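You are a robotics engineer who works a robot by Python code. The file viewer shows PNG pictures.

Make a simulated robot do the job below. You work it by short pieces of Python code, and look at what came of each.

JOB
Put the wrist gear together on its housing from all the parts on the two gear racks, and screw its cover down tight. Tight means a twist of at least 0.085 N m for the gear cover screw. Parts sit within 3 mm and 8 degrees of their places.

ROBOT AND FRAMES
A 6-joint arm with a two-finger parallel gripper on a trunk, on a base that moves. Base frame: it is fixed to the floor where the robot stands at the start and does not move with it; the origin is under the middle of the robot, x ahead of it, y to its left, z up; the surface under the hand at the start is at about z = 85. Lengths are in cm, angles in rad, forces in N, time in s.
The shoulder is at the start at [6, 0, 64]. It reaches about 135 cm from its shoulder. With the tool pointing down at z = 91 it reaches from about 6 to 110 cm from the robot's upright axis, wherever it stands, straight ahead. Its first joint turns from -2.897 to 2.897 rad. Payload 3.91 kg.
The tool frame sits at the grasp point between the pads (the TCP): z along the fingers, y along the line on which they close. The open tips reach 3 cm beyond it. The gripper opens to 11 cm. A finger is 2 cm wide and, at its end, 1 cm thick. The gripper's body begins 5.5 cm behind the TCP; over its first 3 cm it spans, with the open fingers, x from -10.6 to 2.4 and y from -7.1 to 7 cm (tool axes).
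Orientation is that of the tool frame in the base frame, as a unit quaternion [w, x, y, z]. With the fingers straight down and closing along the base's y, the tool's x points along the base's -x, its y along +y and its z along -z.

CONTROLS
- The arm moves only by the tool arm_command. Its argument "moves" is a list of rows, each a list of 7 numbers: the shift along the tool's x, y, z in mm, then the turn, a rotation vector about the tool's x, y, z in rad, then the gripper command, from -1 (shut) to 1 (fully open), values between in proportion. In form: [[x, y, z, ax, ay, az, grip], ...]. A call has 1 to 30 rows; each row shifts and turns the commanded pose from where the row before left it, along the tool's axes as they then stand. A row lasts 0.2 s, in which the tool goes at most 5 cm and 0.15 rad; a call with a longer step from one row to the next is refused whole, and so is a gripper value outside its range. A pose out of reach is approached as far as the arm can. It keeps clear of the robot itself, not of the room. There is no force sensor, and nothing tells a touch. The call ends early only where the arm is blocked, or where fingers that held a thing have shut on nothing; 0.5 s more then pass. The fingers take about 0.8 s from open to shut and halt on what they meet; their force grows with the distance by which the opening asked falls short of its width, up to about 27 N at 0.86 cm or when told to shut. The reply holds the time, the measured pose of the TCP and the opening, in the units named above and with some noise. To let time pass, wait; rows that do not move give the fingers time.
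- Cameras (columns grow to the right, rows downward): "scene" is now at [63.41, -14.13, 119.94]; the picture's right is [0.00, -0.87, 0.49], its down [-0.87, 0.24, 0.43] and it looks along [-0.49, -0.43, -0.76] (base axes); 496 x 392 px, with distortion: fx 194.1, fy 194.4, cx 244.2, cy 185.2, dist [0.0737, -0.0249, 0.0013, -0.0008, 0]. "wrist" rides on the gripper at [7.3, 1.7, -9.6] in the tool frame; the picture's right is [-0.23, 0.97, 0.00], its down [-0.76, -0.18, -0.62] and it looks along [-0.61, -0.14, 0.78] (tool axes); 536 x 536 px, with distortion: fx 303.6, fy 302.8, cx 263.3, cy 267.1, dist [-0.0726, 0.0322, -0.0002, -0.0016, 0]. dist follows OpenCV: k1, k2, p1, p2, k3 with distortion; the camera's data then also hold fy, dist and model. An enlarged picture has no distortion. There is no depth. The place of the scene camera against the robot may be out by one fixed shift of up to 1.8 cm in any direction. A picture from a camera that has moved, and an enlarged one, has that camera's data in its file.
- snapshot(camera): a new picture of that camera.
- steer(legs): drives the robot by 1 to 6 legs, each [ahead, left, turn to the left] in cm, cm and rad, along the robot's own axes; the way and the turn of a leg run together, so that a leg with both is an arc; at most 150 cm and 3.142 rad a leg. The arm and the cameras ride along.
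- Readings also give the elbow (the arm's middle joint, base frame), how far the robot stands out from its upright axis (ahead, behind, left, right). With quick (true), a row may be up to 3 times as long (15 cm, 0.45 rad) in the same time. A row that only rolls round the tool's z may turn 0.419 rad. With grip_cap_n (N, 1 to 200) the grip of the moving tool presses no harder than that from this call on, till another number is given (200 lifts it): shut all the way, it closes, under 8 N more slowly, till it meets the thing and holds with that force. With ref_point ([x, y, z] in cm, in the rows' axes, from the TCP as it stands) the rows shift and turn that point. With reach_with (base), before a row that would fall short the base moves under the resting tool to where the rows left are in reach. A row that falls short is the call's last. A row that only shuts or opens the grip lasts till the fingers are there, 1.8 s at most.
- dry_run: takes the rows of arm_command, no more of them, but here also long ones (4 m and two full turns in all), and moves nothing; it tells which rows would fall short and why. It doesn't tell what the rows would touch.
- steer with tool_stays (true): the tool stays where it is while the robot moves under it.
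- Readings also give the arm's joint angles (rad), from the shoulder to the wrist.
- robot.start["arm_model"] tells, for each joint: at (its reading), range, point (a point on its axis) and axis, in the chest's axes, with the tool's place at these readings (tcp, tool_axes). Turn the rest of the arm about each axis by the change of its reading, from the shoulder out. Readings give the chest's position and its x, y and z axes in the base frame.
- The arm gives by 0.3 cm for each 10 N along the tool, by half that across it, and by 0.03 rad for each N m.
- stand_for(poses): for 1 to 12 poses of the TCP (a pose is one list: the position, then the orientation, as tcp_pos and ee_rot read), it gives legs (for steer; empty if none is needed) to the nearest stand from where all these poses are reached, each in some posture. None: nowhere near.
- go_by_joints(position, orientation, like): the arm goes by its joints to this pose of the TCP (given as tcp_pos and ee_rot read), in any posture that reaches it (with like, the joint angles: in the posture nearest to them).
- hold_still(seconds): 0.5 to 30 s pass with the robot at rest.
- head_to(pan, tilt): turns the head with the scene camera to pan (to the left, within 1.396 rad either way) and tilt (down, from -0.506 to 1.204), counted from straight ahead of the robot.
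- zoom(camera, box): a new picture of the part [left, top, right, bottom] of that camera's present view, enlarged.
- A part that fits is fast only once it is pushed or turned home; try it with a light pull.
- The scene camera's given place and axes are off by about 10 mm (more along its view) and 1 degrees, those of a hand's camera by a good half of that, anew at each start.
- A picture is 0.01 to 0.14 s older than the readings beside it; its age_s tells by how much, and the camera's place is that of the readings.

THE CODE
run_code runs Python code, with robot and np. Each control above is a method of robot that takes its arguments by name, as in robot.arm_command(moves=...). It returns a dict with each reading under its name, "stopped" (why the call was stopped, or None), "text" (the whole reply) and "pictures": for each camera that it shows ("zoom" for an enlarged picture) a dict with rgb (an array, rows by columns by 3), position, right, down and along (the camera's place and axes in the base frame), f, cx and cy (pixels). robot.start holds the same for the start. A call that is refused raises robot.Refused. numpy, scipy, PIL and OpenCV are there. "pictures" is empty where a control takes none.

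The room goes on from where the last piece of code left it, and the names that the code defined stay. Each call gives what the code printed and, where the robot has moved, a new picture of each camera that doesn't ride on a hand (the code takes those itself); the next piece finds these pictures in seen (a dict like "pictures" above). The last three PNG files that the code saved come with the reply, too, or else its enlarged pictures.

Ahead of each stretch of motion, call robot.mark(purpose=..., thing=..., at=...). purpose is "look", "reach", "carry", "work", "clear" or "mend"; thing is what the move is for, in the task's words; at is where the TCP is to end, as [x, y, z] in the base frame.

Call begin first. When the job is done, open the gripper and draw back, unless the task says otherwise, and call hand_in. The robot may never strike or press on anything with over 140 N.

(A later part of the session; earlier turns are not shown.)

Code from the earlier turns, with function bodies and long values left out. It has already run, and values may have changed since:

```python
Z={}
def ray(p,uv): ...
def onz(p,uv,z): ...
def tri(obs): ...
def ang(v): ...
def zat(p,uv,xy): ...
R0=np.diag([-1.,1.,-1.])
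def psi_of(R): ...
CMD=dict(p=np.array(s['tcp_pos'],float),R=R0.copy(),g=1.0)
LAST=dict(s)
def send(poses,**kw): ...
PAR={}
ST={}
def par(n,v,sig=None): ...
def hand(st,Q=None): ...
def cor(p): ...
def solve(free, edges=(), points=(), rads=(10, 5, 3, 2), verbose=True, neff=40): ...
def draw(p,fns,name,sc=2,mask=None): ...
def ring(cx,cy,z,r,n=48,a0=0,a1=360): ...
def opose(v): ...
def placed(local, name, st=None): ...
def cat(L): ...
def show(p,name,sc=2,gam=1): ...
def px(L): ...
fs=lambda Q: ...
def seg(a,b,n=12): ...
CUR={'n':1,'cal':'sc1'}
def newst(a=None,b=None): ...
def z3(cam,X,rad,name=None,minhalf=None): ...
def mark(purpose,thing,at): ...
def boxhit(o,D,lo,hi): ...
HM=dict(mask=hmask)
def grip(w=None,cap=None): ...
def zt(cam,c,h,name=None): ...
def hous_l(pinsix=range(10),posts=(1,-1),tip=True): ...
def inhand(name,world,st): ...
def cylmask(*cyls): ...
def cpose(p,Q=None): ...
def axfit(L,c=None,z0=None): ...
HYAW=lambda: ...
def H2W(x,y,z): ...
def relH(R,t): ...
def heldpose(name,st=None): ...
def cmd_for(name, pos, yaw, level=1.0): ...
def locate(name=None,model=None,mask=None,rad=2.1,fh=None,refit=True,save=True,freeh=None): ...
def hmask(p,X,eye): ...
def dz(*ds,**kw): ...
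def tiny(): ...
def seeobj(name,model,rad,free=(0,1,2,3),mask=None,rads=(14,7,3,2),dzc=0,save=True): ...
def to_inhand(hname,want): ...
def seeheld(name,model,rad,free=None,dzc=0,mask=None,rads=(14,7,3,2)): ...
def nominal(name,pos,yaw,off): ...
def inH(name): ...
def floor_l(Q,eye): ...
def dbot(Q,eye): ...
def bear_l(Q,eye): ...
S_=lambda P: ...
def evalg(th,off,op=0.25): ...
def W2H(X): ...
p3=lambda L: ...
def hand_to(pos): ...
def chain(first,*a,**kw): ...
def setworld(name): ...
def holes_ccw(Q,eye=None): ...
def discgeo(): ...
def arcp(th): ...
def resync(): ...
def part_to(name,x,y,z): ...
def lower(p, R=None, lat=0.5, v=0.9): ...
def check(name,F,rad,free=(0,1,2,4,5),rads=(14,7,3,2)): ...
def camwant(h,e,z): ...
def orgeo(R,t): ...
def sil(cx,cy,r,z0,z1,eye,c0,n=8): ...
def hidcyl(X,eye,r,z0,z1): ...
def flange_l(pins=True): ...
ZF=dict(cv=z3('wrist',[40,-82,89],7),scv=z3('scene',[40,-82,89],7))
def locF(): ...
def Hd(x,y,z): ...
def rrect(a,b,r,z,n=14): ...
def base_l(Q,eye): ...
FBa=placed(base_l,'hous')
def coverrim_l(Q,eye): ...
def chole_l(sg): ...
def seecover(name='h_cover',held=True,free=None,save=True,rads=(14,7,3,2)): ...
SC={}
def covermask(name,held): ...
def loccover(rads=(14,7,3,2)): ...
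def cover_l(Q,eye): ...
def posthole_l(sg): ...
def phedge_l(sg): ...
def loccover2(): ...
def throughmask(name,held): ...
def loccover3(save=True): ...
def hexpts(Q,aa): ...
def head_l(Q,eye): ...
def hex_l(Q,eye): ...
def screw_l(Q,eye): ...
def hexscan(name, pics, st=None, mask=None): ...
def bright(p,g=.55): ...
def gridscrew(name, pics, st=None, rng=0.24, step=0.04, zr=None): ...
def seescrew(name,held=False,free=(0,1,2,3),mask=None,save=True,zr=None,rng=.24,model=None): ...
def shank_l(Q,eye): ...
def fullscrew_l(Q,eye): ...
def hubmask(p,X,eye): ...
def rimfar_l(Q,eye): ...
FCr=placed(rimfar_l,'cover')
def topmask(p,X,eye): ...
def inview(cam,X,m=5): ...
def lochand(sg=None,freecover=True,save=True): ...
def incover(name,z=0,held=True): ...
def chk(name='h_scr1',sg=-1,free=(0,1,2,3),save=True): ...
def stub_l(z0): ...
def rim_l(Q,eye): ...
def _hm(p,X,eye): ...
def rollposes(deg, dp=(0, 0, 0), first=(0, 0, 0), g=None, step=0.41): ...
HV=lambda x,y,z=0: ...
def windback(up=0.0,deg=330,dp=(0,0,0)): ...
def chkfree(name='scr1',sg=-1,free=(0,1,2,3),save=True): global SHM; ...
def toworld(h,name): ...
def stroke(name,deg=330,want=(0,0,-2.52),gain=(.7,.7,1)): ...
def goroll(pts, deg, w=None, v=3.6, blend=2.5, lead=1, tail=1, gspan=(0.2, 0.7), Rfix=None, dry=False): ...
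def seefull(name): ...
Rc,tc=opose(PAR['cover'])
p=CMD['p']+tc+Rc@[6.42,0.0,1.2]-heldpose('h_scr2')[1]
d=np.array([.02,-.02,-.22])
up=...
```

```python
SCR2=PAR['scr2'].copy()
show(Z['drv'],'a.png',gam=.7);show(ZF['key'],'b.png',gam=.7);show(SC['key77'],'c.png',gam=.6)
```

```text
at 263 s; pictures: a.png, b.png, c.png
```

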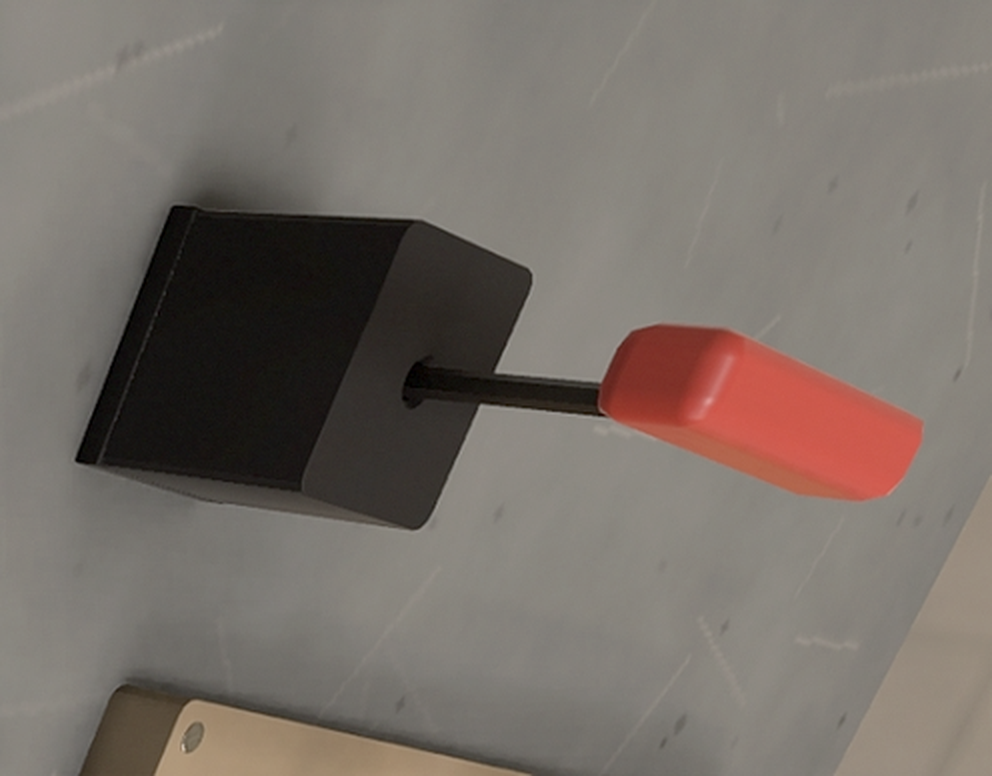

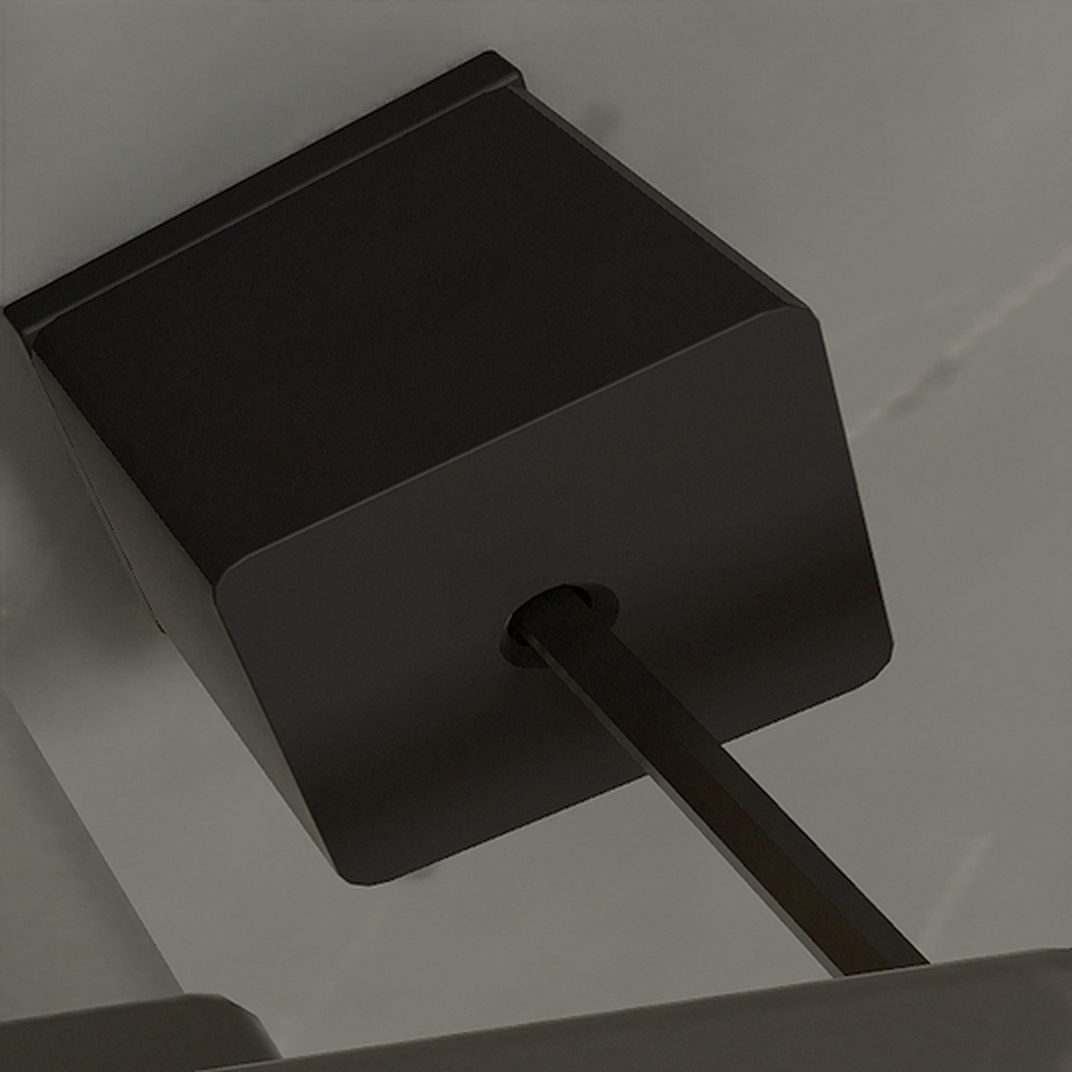

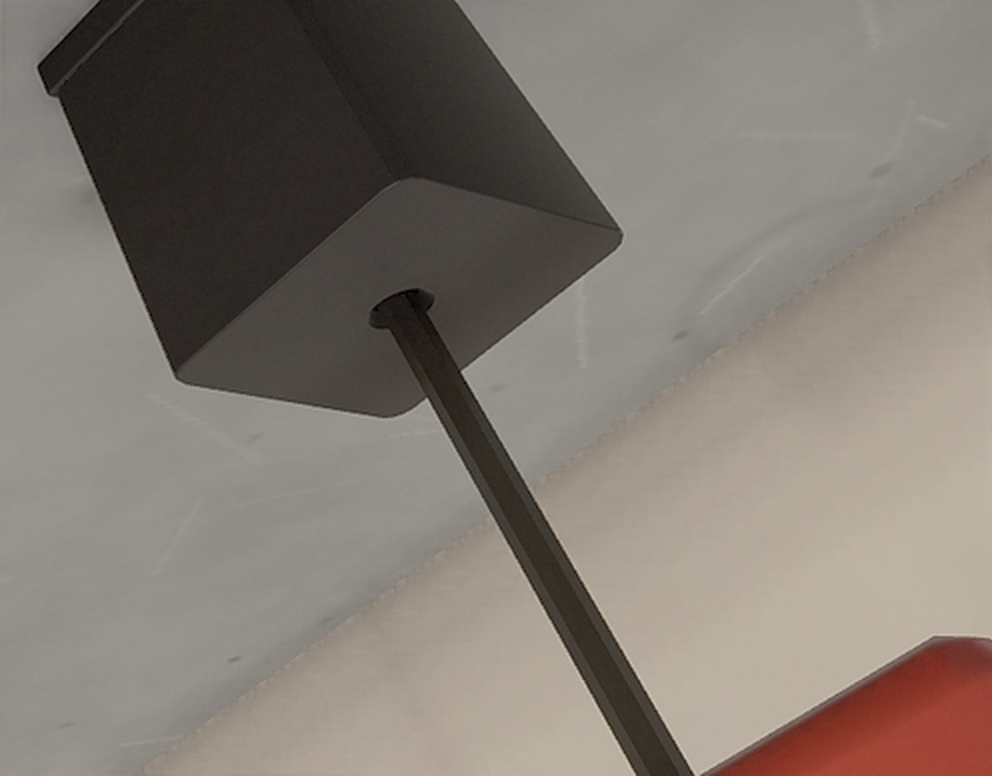

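```python
K1,K2=cor(ZF['key']),cor(SC['key77'])
try: K0=cor(Z['drv'])
except Exception as e: print('nocor',e);K0=Z['drv']
kh=tri([(K1,px((559,625))),(K2,px((402,308)))]);print(kh,tri([(K1,px((559,625))),(K2,px((402,308))),(K0,px((418,382)))]))
kh=kh[0]
C=np.array([onz(K1,px(u),kh[2])[0] for u in ((208,572),(814,296),(899,666),(348,895))]);print(C,[round(ang((C[(i+1)%4]-C[i])[:2]),1) for i in range(4)],[round(np.linalg.norm(C[(i+1)%4]-C[i]),2) for i in range(4)])
zt0=zat(K0,px((818,418)),kh[:2]);print(zt0)
e1,e2=onz(K0,px((722,378)),zt0[0])[0],onz(K0,px((905,455)),zt0[0])[0];print(e1,e2,ang((e1-e2)[:2]),np.linalg.norm(e1-e2))
print(np.linalg.norm(onz(K0,px((738,332)),zt0[0]-.2)-onz(K0,px((690,425)),zt0[0]-.2)))
print(zat(K0,px((610,372)),e1[:2]))
```

```text
(array([ 58.711, -64.604,  89.924]), [0.062, 0.062]) (array([ 58.613, -64.581,  90.006]), [0.072, 0.087, 0.051])
[[ 55.635 -66.478  89.924]
 [ 56.784 -61.687  89.924]
 [ 61.485 -62.71   89.924]
 [ 60.447 -67.577  89.924]] [76.5, -12.3, -102.0, 167.1] [np.float64(4.93), np.float64(4.81), np.float64(4.98), np.float64(4.94)]
(np.float64(97.06903982466969), np.float64(0.051575915817328746))
[ 59.433 -60.881  97.069] [ 57.877 -68.311  97.069] 78.16431433512926 7.590603312596154
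1.4852501942149545
(np.float64(95.324402408765), np.float64(0.06403725798855496))
at 263 s; pictures: none, as the robot has not moved
```

```python
for n in (66,74,77,80,86,89,91):
    Rh,th=hand(n);Rh=Rh@R0
    print(n,round(psi_of(hand(n)[0])),Rh.T@(cpose(ST[n]['S'])[1]-th),Rh.T@(cpose(ST[n]['W'])[1]-th))
def vis(eye,top,L=11.3,half=(4.0,.8),H=1.8):
    X=np.r_[ring(0,0,top-L,.3,12)[0],ring(0,0,top-L-.6,.5,12)[0]];return (~boxhit(eye,X-eye,[-half[0],-half[1],top-H],[half[0],half[1],top])).mean().round(2)
for top in (-1.5,-1,-.5,0,.5,1,1.5,2,3):
    out=[]
    for n in (74,77,89,91):
        Rh,th=hand(n);Rh=Rh@R0;out.append(vis(Rh.T@(cpose(ST[n]['S'])[1]-th),top))
    print(top,'wrist',vis(Rh.T@(cpose(ST[n]['W'])[1]-th),top),'scene',out)
```

```text
66 -12 [ 4.015 -0.086  1.098] [-7.179  1.38   9.45 ]
74 50 [ 5.476 -0.501  1.097] [-7.179  1.38   9.45 ]
77 108 [ 5.814 -1.88   1.102] [-7.179  1.38   9.45 ]
80 138 [ 5.433 -2.534  1.097] [-7.179  1.38   9.45 ]
86 -56 [ 3.154 -0.737  1.109] [-7.179  1.38   9.45 ]
89 120 [ 5.703 -2.165  1.099] [-7.179  1.38   9.45 ]
91 143 [ 5.334 -2.624  1.098] [-7.179  1.38   9.45 ]
-1.5 wrist 0.12 scene [np.float64(0.0), np.float64(1.0), np.float64(1.0), np.float64(1.0)]
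-1 wrist 0.12 scene [np.float64(0.21), np.float64(1.0), np.float64(1.0), np.float64(1.0)]
-0.5 wrist 0.12 scene [np.float64(0.67), np.float64(1.0), np.float64(1.0), np.float64(1.0)]
0 wrist 0.12 scene [np.float64(1.0), np.float64(1.0), np.float64(1.0), np.float64(1.0)]
0.5 wrist 0.17 scene [np.float64(1.0), np.float64(1.0), np.float64(1.0), np.float64(1.0)]
1 wrist 0.25 scene [np.float64(1.0), np.float64(1.0), np.float64(1.0), np.float64(1.0)]
1.5 wrist 0.33 scene [np.float64(1.0), np.float64(1.0), np.float64(1.0), np.float64(1.0)]
2 wrist 0.33 scene [np.float64(1.0), np.float64(1.0), np.float64(1.0), np.float64(1.0)]
3 wrist 0.54 scene [np.float64(1.0), np.float64(1.0), np.float64(1.0), np.float64(1.0)]
at 263 s; pictures: none, as the robot has not moved
```

```python
n=66;Rh,th=hand(n);Rh=Rh@R0;W=cor(ST[n]['W']);w=ST[n]['w']
for uv in ((275,705),(292,703),(365,690),(384,440),(318,517),(262,692)):
    v=Rh.T@ray(W,px(uv))[0];o=Rh.T@(W['position']-th);k=(-w/2-.05-o[1])/v[1];k2=(-1-o[0])/v[0];print(uv,'inner face',o+k*v,'near face',o+k2*v)
a=zt('wrist',(265,310),70);show(a,'a.png',gam=.6)
```

```text
(275, 705) inner face [-1.377 -3.395  4.721] near face [-1.    -3.705  4.413]
(292, 703) inner face [-1.055 -3.395  4.464] near face [-1.    -3.438  4.419]
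(365, 690) inner face [ 0.743 -3.395  2.936] near face [-1.    -2.344  4.369]
(384, 440) inner face [-1.095 -3.395 -2.663] near face [-1.    -3.47  -2.852]
(318, 517) inner face [-2.036 -3.395  1.451] near face [-1.    -4.357 -0.16 ]
(262, 692) inner face [-1.705 -3.395  4.749] near face [-1.    -4.01   4.143]
at 263 s; pictures: a.png
```

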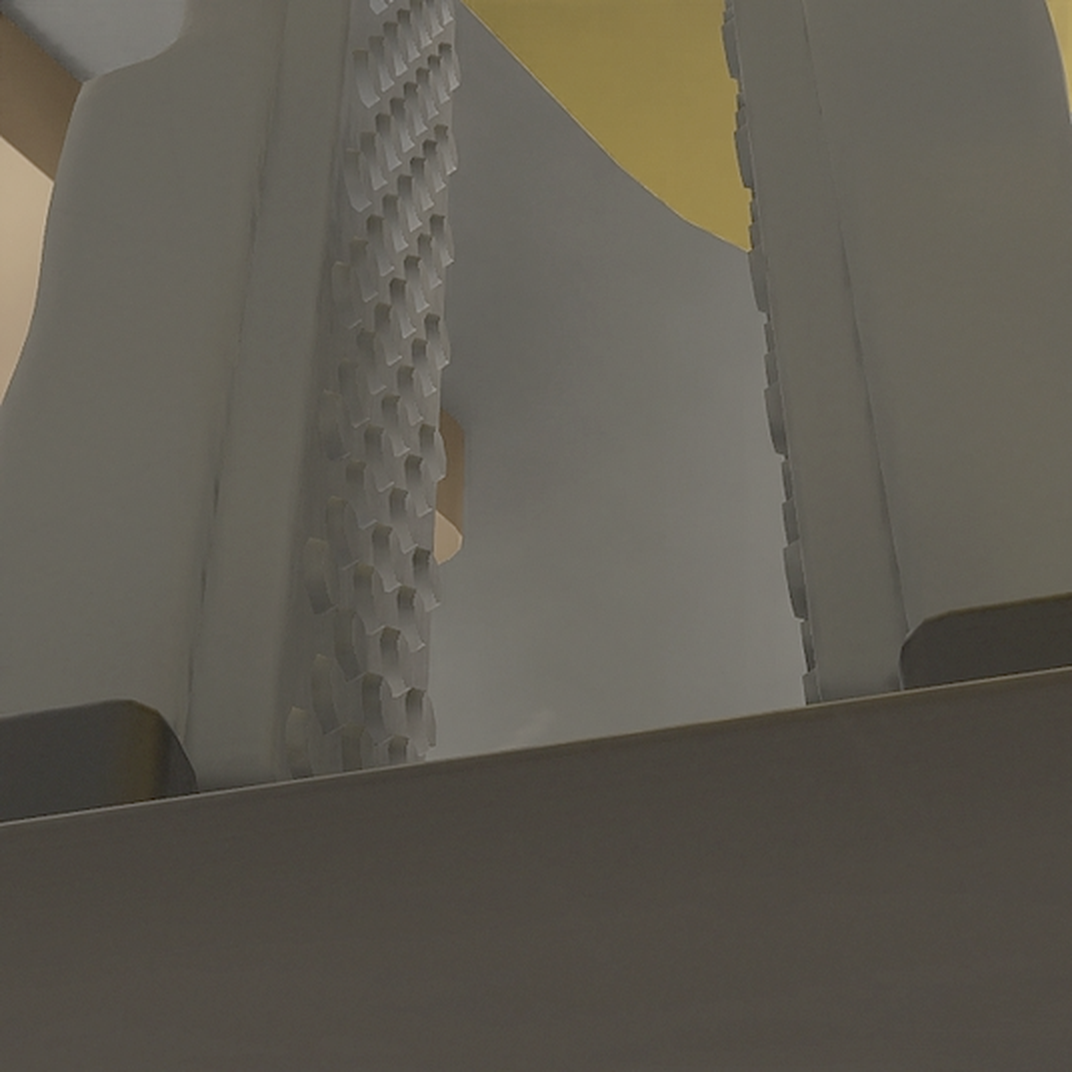

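```python
par('key',[58.65,-64.6,97.05,77.8,0,0])
c=CMD['p'].copy();off=np.array([.15,.25,.05]);p=PAR['key'][:3]+[0,0,4.0]-off
mark('reach','hex key',p-[0,0,7.2])
d=-((-102.2-psi_of(CMD['R']))%360);print(d)
goroll([c+[0,0,5.5],p+[0,0,2.0],p],d,w=3.4,blend=3.5,lead=1,tail=1)
newst();show(CUR['wrist'],'a.png',gam=.7);show(CUR['scene'],'b.png',gam=.7)
```

```text
-114.80000000000001
t 267.1 tcp [ 58.59 -64.78 100.92] psi -102.18 w 3.29 err [ 0.09  0.07 -0.08] rot err [ 0.004 -0.003  0.   ] stopped None j [0.89, 0.417, 0.0, 1.136, 0.002, 1.585, 0.894]
station 97 hand [ 58.596 -64.653 100.864] -cmd [ 0.096  0.197 -0.136] rot-cmd [ 3.  -3.3 -0.4]
at 267 s; pictures: scene, a.png, b.png
```

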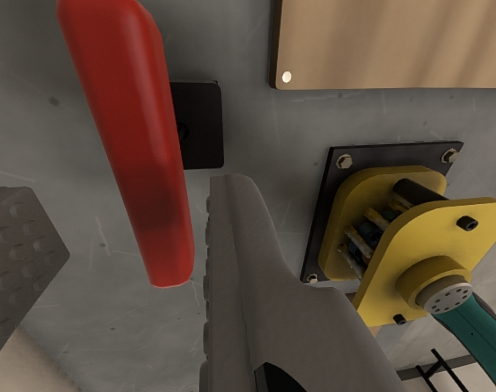

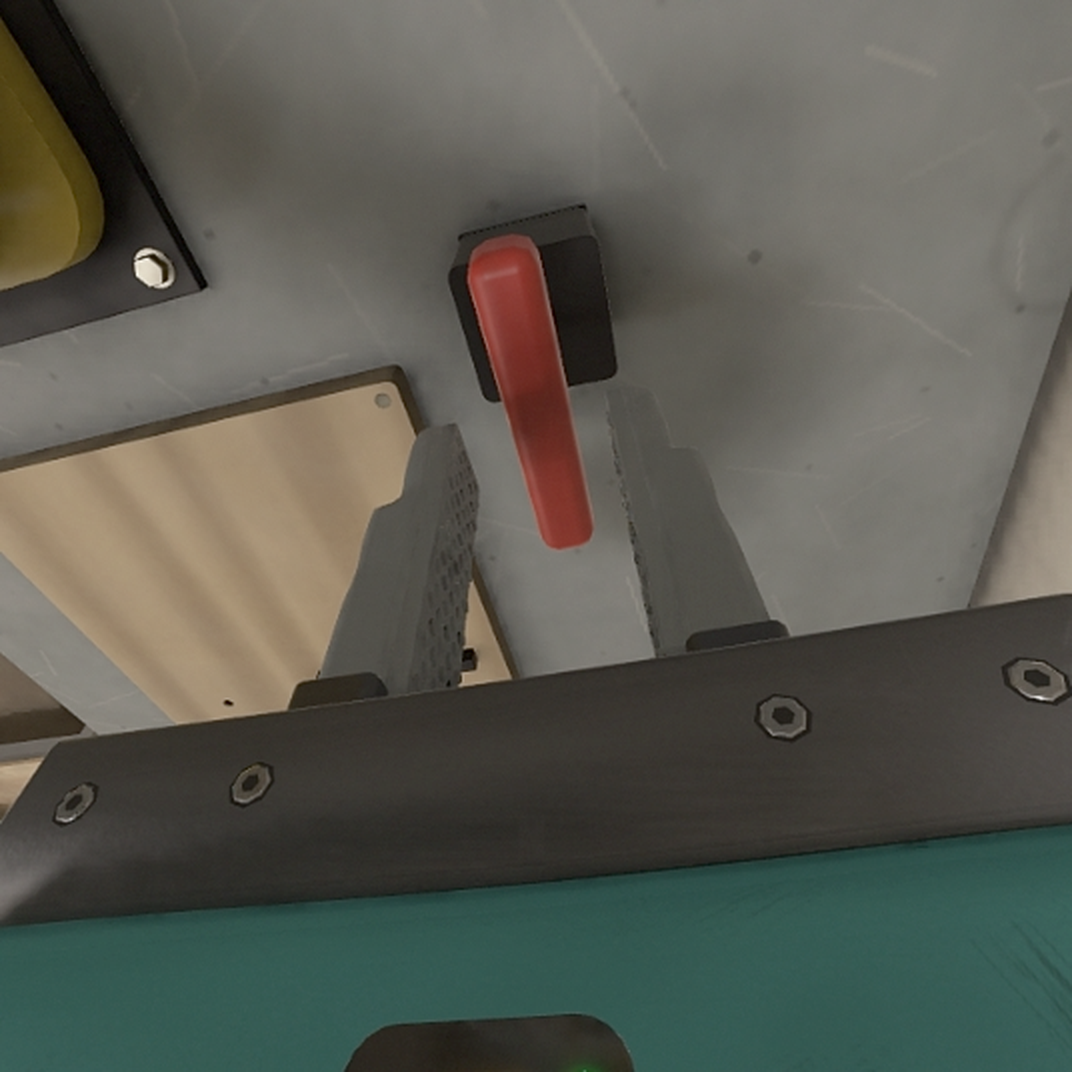

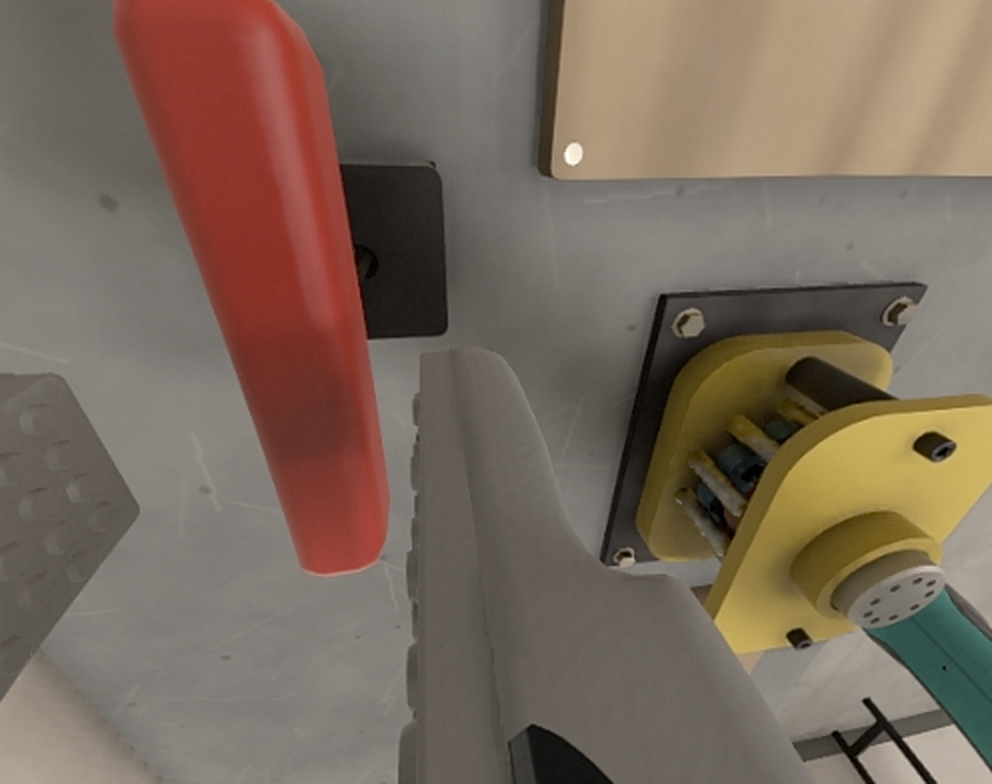

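```python
par('dky',[4.0,.8,.9,.35]);par('holder',[58.65,-64.6,89.92,77.8,0,0]);par('dho',[2.45,.25,.5])
def handle_l(Q,eye):
    def build(v):
        h=np.array(v[:3]);r=v[3];c0=np.array([0,0,-h[2]]);out={}
        for ax in range(3):
            i,j=[k for k in range(3) if k!=ax]
            for si in (1,-1):
                for sj in (1,-1):
                    c=c0.copy();c[i]+=si*(h[i]-r);c[j]+=sj*(h[j]-r);d=np.array([eye[i]-c[i],eye[j]-c[j]]);D=np.linalg.norm(d)
                    for s in (1,-1):
                        a=np.arctan2(d[1],d[0])+s*np.arccos(min(1,r/D));n=np.zeros(3);n[i],n[j]=np.cos(a),np.sin(a);e=np.zeros(3);e[ax]=h[ax]-r
                        out[ax,si,sj,s]=(n[i]*si>=0 and n[j]*sj>=0,c+r*n-e,c+r*n+e)
        return out
    A,B=build(PAR['dky']),build(Q['dky'])
    return cat([seg(B[k][1],B[k][2],30 if k[0]==0 else 8) for k in A if A[k][0]])
def holder_l(Q,eye):
    a,r,rh=Q['dho'];return cat(rrect(a,a,r,0,n=10)[:4])
def keymask(name,held):
    def m(p,X,eye):
        R,t=placed(None,name,p['st'] if held else None).pose(PAR);o=R.T@(eye-t);D=(X-eye)@R;a,b,c,r=PAR['dky']
        return hmask(p,X,eye)&~boxhit(o,D,[-a,-b,-2*c],[a,b,0])
    return m
FK=placed(handle_l,'key');FHo=placed(holder_l,'holder');KM=dict(mask=keymask('key',False))
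a=z3('wrist',PAR['key'][:3],4.6);b=CUR['scene'];bh=z3('scene',PAR['holder'][:3],3.6)
solve([('key',[0,1,2,3])],[(a,FK,HM),(b,FK,HM)],rads=(14,8,4))
solve([('key',[0,1,2,3]),('dky',[0,1,2,3]),('holder',[0,1,2,3]),('dho',[0])],[(a,FK,HM),(b,FK,HM),(a,FHo,KM),(bh,FHo,KM)],rads=(10,6,4,2))
draw(a,[FK,FHo],'a.png',mask=hmask);draw(b,[FK,FHo,FBa,FCr],'b.png',mask=hmask);inhand('h_key','key',CUR['n']);inhand('h_holder','holder',CUR['n']);print(PAR['h_key'],PAR['h_holder'])
show(zt('scene',(405,245),95),'c.png',gam=.7)
```

```text
key [ 58.6461 -64.5578  96.9305  77.4661   0.       0.    ] +- [0.003 0.007 0.007 0.059]
edges [(84, 1.41), (82, 0.54)]
key [ 58.638  -64.6496  96.9643  77.596    0.       0.    ] +- [0.002 0.008 0.013 0.044]
dky [4.1128 0.7851 0.9563 0.4021] +- [0.011 0.003 0.015 0.021]
holder [ 58.6174 -64.7176  89.8172  77.696    0.       0.    ] +- [0.002 0.003 0.01  0.071]
dho [2.4999 0.25   0.5   ] +- [0.002]
edges [(84, 0.15), (80, 0.17), (48, 0.05), (30, 0.17)]
[ -0.003   0.042  -3.9   179.821   0.     -0.002] [  0.084   0.037 -11.046 179.921   0.     -0.002]
at 267 s; pictures: a.png, b.png, c.png
```

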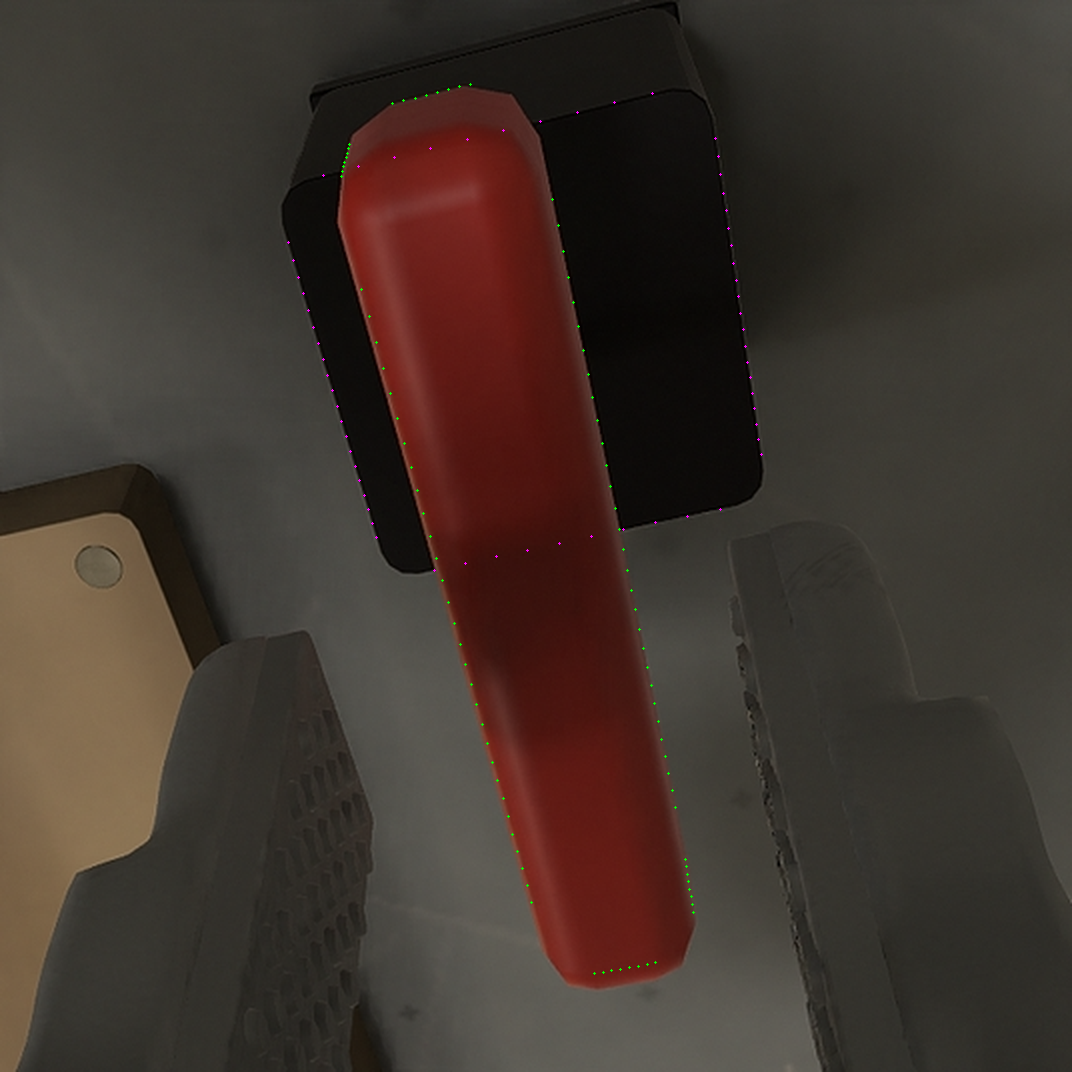

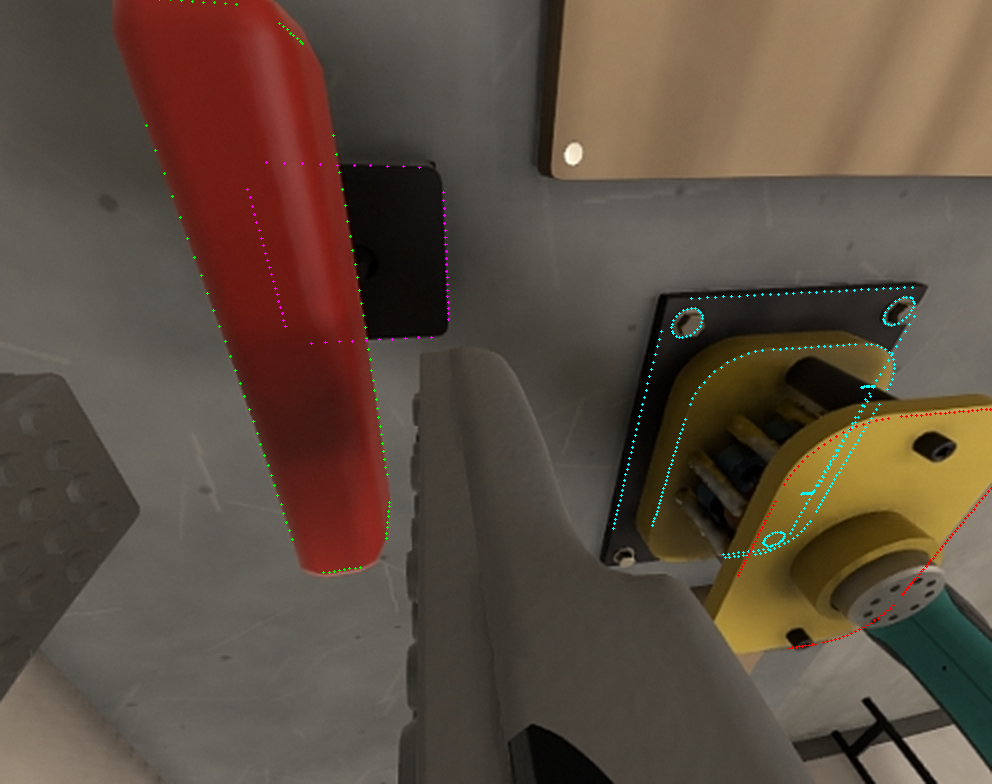

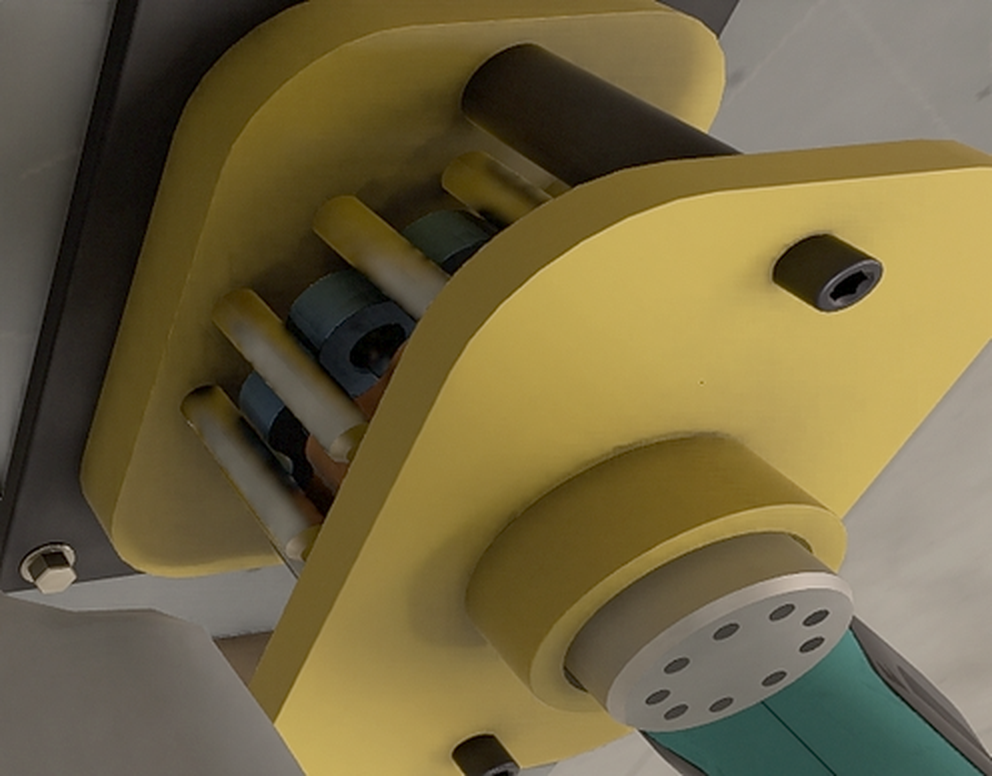

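```python
PAR['key'][:2]=PAR['holder'][:2];PAR['dky'][0]=4.2
solve([('key',[0,1,2,3]),('dky',[0,1,2,3])],[(a,FK,HM),(b,FK,HM)],rads=(6,4,2));inhand('h_key','key',CUR['n']);print(PAR['h_key'])
KEY0=PAR['key'].copy();HOLD0=PAR['holder'].copy()
p=to_inhand('h_key',[0,0,3.2]);print(p-CMD['p']);lower(p,v=2.4,lat=.8)
newst();a=z3('wrist',PAR['holder'][:3]+[0,0,2],4.5);b=z3('scene',PAR['holder'][:3]+[0,0,1],4.0)
draw(bright(a),[FK,FHo],'a.png');draw(bright(CUR['scene']),[FK,FHo],'b.png');draw(bright(CUR['wrist']),[FK,FHo],'c.png')
```

```text
key [ 58.6163 -64.7366  96.9958  77.6473   0.       0.    ] +- [0.002 0.004 0.011 0.047]
dky [4.2119 0.7892 0.9699 0.4476] +- [0.008 0.003 0.014 0.021]
edges [(90, 0.23), (82, 0.15)]
[  0.086   0.039  -3.868 179.873   0.     -0.002]
[ 0.022 -0.077 -7.068]
t 268.3 tcp [ 58.65 -64.92  93.85] psi -102.34 w 3.29 err [ 0.128  0.007 -0.082] rot err [ 0.004 -0.003 -0.002] stopped None j [0.89, 0.415, 0.0, 1.271, 0.002, 1.454, 0.894]
station 98 hand [ 58.536 -64.716  93.879] -cmd [ 0.014  0.211 -0.053] rot-cmd [ 3.7 -3.3 -0.4]
at 268 s; pictures: scene, a.png, b.png, c.png
```

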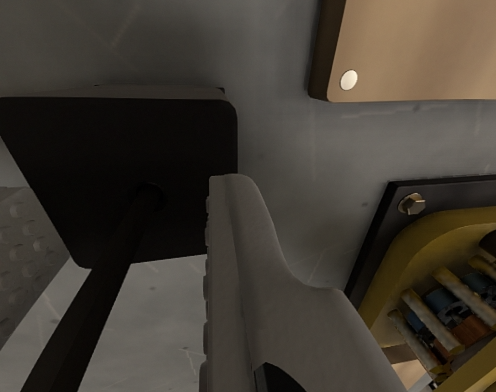

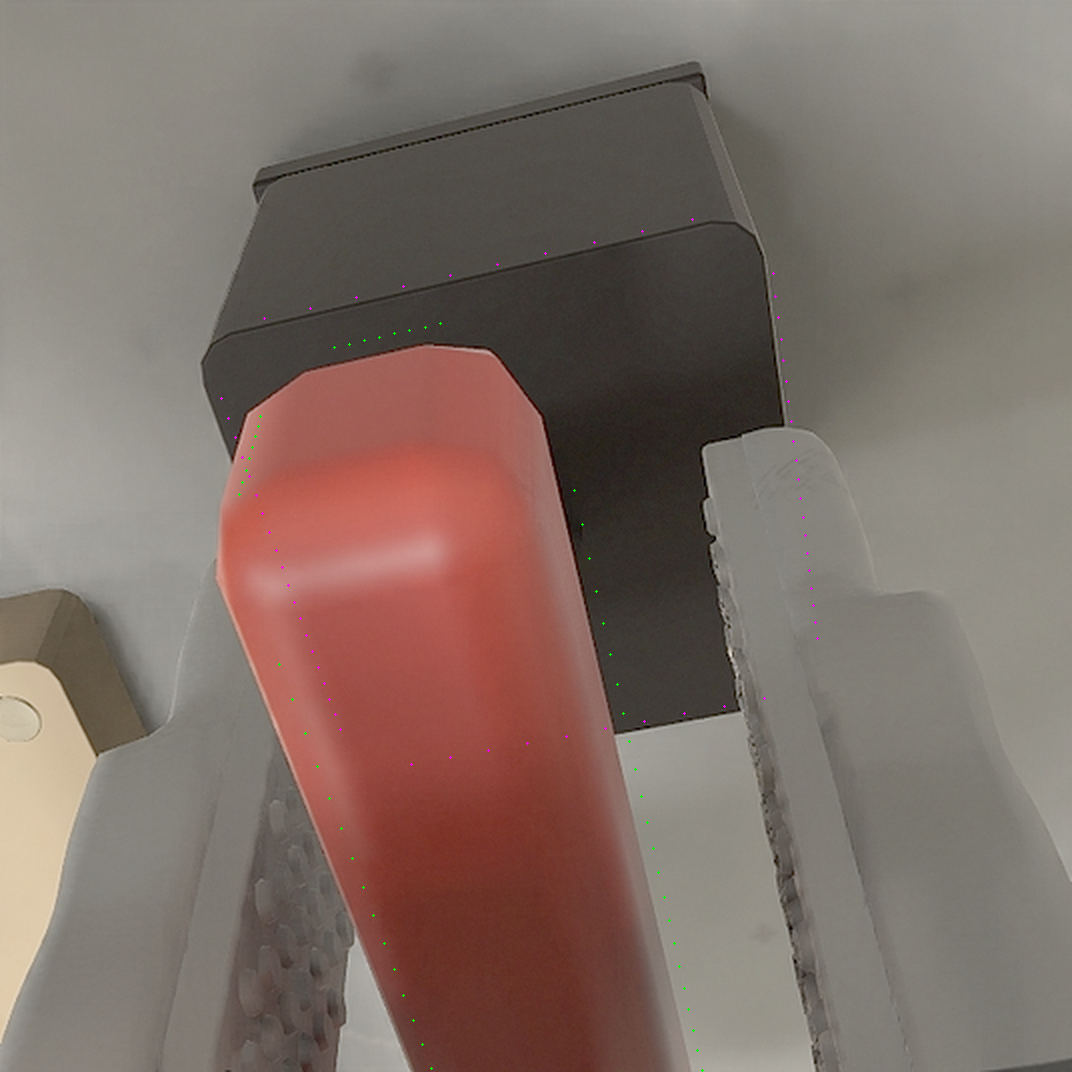

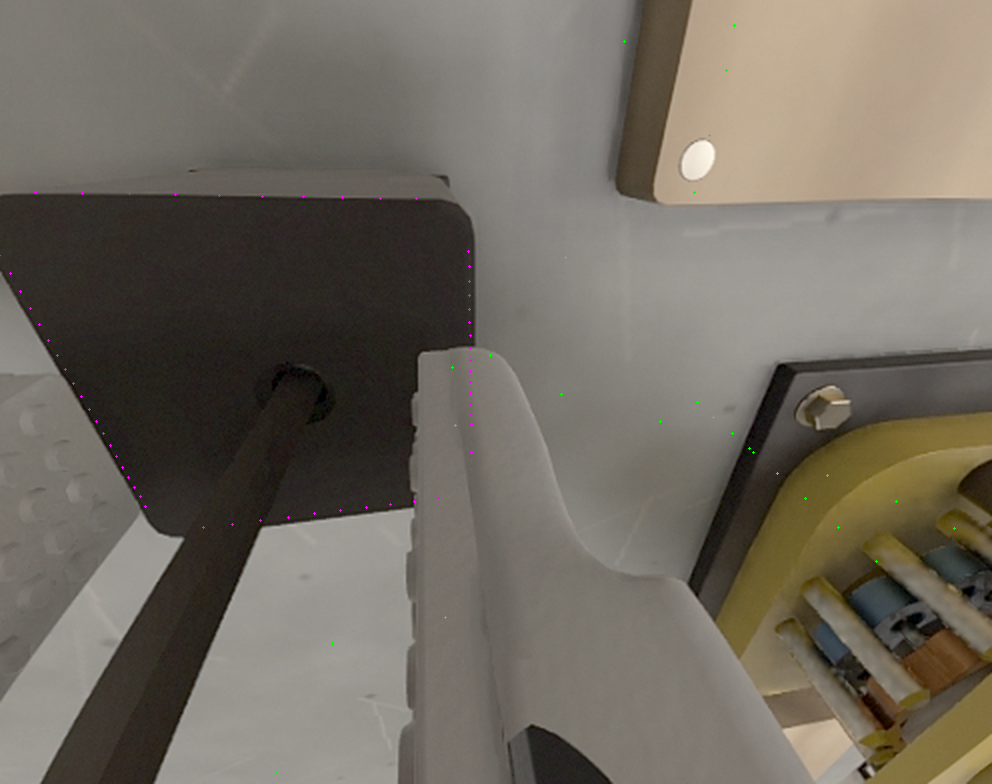

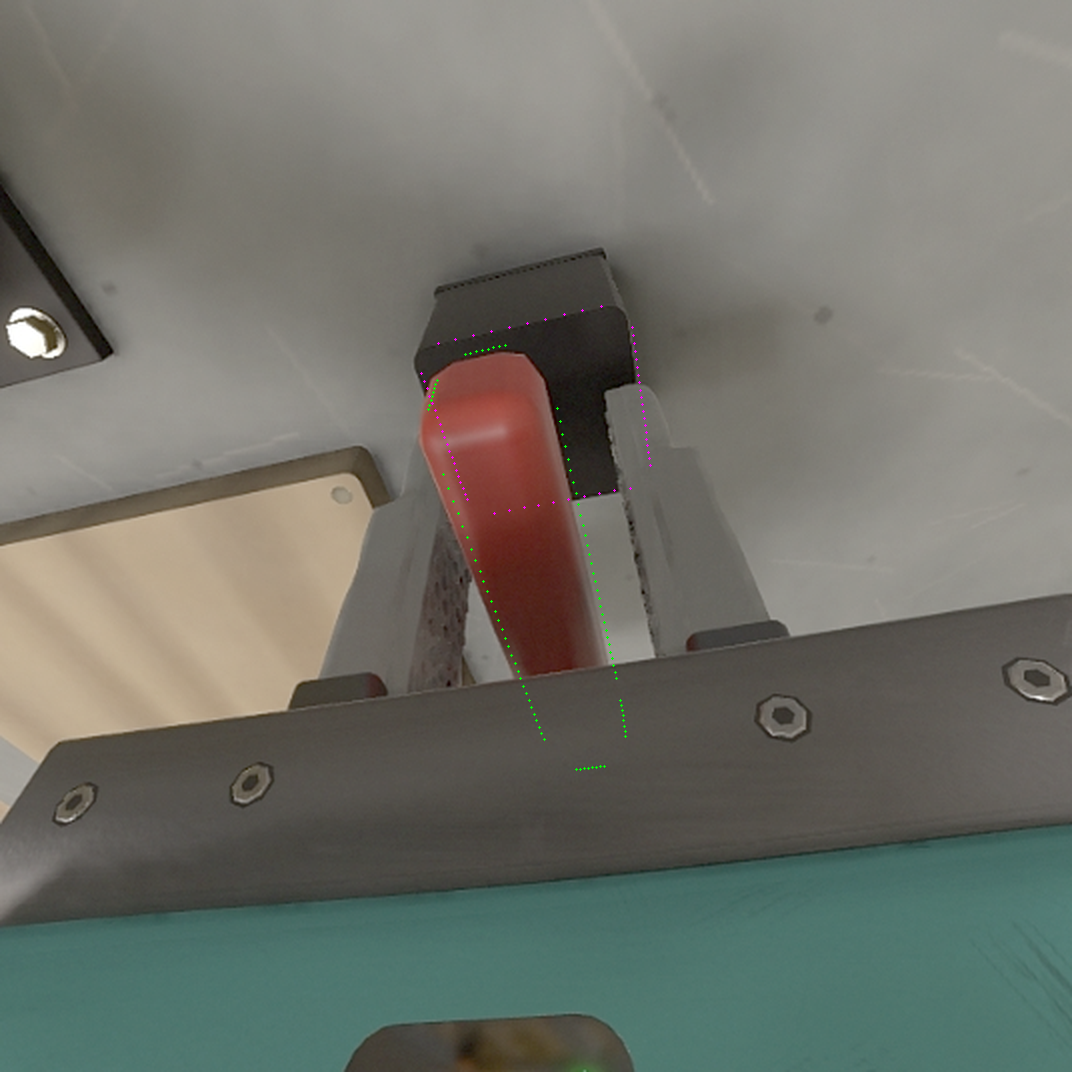

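```python
par('dsf',[.245,0,11.3])
def shaft_l(z0,z1,inner=True,n=24):
    def f(Q,eye):
        ap,ph,L=Q['dsf'];r=ap/np.cos(np.pi/6);Ls=[];ph0=PAR['dsf'][1]
        fr=[(np.cos(np.radians(60*k+ph0))*eye[0]+np.sin(np.radians(60*k+ph0))*eye[1])>PAR['dsf'][0] for k in range(6)]
        for k in range(6):
            f1,f2=fr[k],fr[(k+1)%6]
            if (f1!=f2) or (inner and f1 and f2):
                a=np.radians(60*k+30+ph);Ls.append(seg([r*np.cos(a),r*np.sin(a),z0],[r*np.cos(a),r*np.sin(a),z1],n))
        return cat(Ls)
    return f
n=CUR['n']
solve([('st%d'%n,[0,1,2])],[(a,FHo,KM),(CUR['scene'],FHo,HM),(CUR['wrist'],FK,HM)],rads=(8,5,3))
bs=z3('scene',PAR['key'][:3]-[0,0,5.3],1.6);FS=placed(shaft_l(-7,-3.6),'key');LM=dict(mask=hmask,thr=1.5)
solve(['st%d'%n,('dky',[1,2,3]),('dsf',[0,1])],[(a,FHo,KM),(CUR['scene'],FHo,HM),(CUR['wrist'],FK,HM),(a,FK,HM),(bs,FS,LM),(CUR['scene'],FS,LM)],rads=(8,5,3,2))
inhand('h_key','key',n);inhand('h_holder','holder',n);print(PAR['h_key'],PAR['h_holder'])
draw(bright(a),[FK,FHo],'a.png');draw(bright(bs),[FS,FHo],'b.png');show(zt('scene',(430,290),66),'c.png',gam=.6)
```

```text
st98 [ 0.0736 -0.0147 -0.1486  0.      0.      0.    ] +- [0.002 0.003 0.005]
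edges [(21, 0.3), (28, 0.5), (52, 0.23)]
st98 [ 0.1025 -0.043  -0.1437  0.0012  0.0015 -0.0013] +- [0.007 0.009 0.007 0.001 0.001 0.001]
dky [4.2119 0.8133 0.9429 0.5341] +- [0.003 0.007 0.017]
dsf [ 0.2475 -0.3264 11.3   ] +- [0.001 0.406]
edges [(20, 0.08), (28, 0.6), (53, 0.36), (51, 0.1), (63, 0.23), (67, 0.39)]
[ -0.019  -0.007   3.264 179.947   0.002  -0.004] [ -0.01    0.005  -3.914 179.996   0.002  -0.004]
at 268 s; pictures: a.png, b.png, c.png
```

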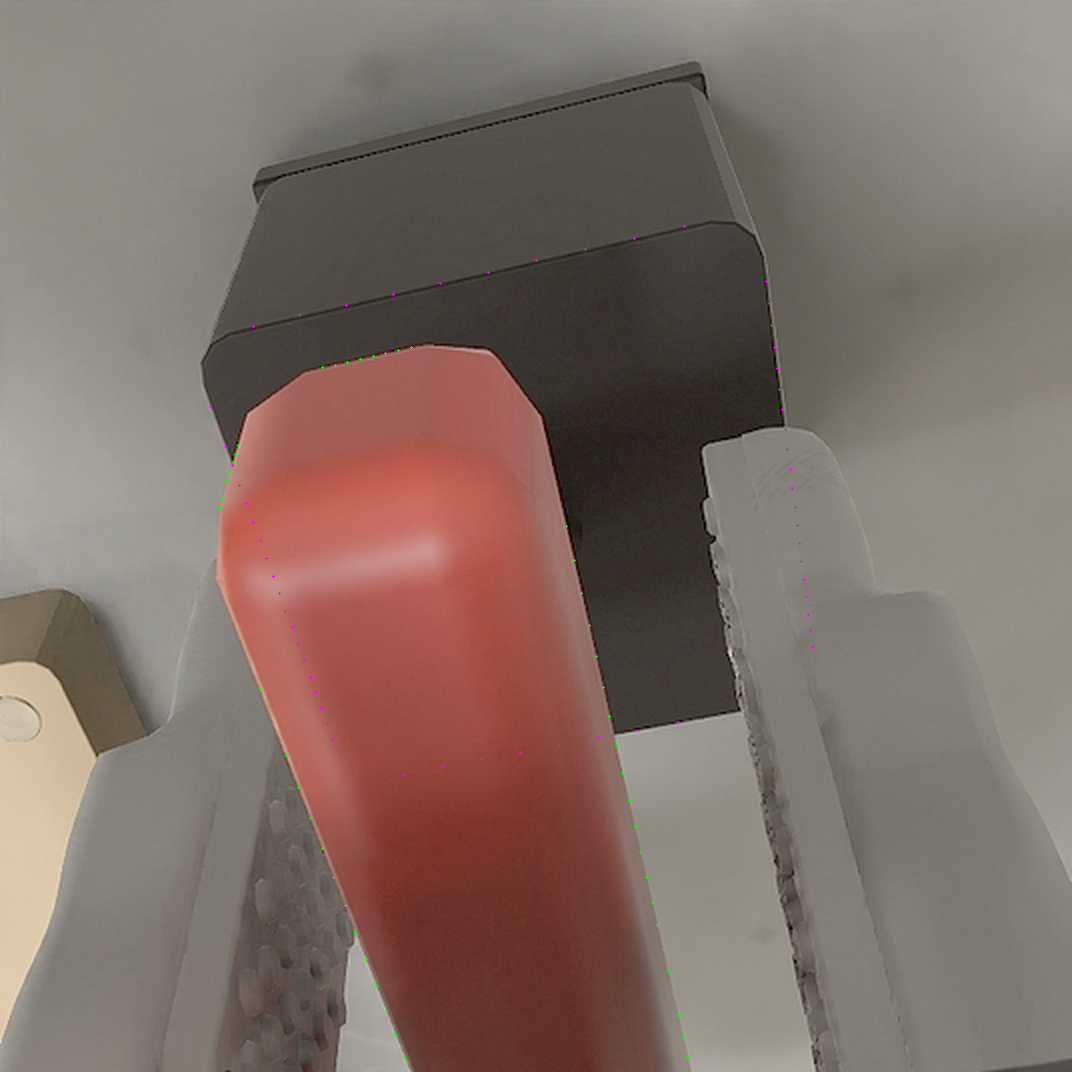

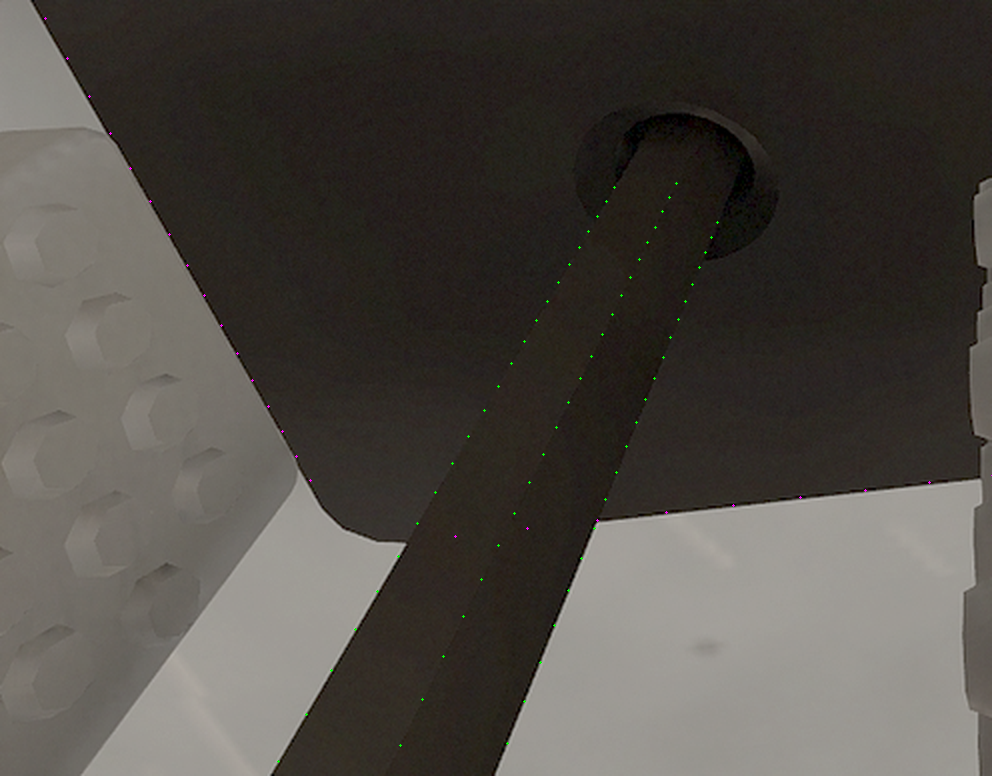

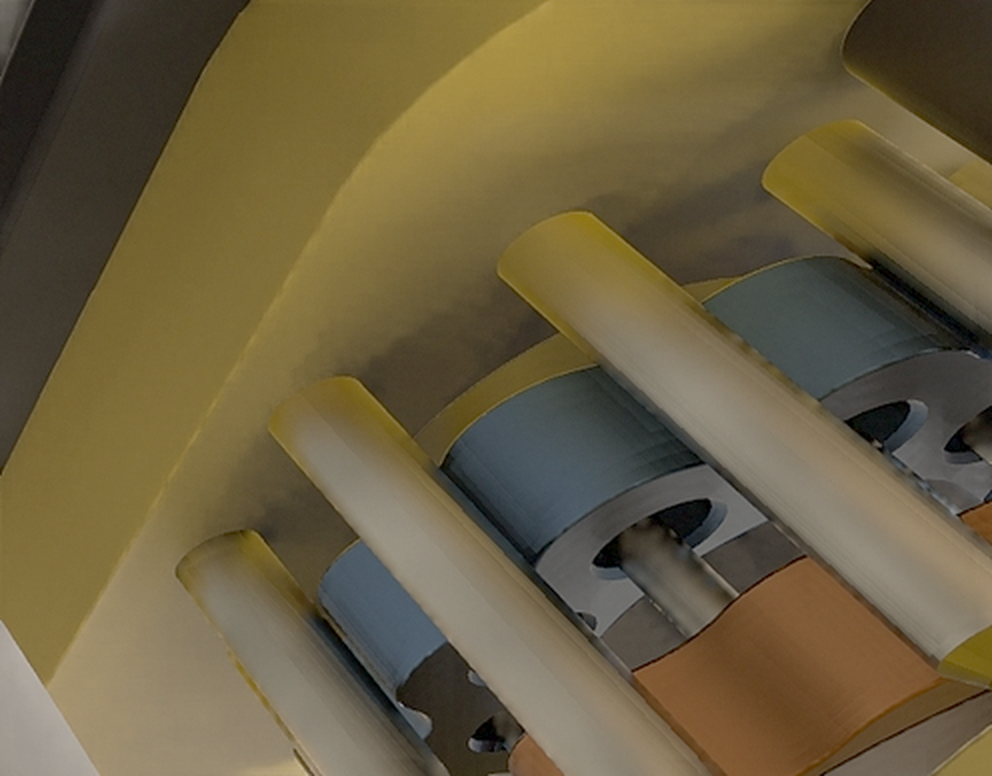

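```python
PAR['dsf'][1]=0
grip();KEYCMD=(CMD['p'].copy(),CMD['R'].copy())
def seekey(z0=-7,z1=-3.6,free=range(6),extra=(),save=True,tip=False,rads=(8,5,3,2)):
    n=CUR['n'];R,t=heldpose('h_key');GK=placed(handle_l,'h_key',n);GS=placed(shaft_l(z0,z1),'h_key',n)
    a=z3('wrist',t+R@[2.2,0,-1],2.6);bs=z3('scene',t+R@[0,0,z0+1.5],1.6)
    E=[(a,GK,HM),(CUR['wrist'],GK,HM),(bs,GS,LM),(CUR['scene'],GS,LM)]
    solve([('h_key',list(free))]+list(extra),E,rads=rads)
    if save: draw(bright(a),[GK],'a.png',mask=hmask);draw(bright(bs),[GS],'b.png',mask=hmask)
    return E
newst();E=seekey()
n=CUR['n'];a=z3('wrist',PAR['holder'][:3],4);KMh=dict(mask=keymask('h_key',True))
solve([('st%d'%n,[0,1,2])],[(a,FHo,KMh),(CUR['scene'],FHo,HM)],rads=(8,5,3));inhand('h_holder','holder',n);print(PAR['h_holder'],hand(n)[1]-CMD['p'])
```

```text
t 269.1 tcp [ 58.59 -64.76  93.78] psi -102.34 w 1.53 err [ 0.068  0.167 -0.152] rot err [ 0.004 -0.001 -0.002] stopped None j [0.89, 0.415, 0.0, 1.271, 0.0, 1.452, 0.895]
station 99 hand [ 58.541 -64.655  93.774] -cmd [ 0.019  0.271 -0.158] rot-cmd [ 3.7 -1.9 -0.7]
h_key [  0.0015  -0.0056   3.3821 179.9756  -0.0014  -0.0042] +- [0.006 0.006 0.016 0.05  0.002 0.003]
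edges [(41, 0.1), (41, 0.49), (37, 0.12), (45, 0.3)]
st99 [ 0.0953 -0.0478 -0.1294  0.      0.      0.    ] +- [0.002 0.002 0.007]
edges [(25, 0.17), (35, 0.15)]
[  0.028  -0.009  -3.827 179.936   0.002  -0.003] [ 0.114  0.223 -0.288]
at 269 s; pictures: scene, a.png, b.png
```

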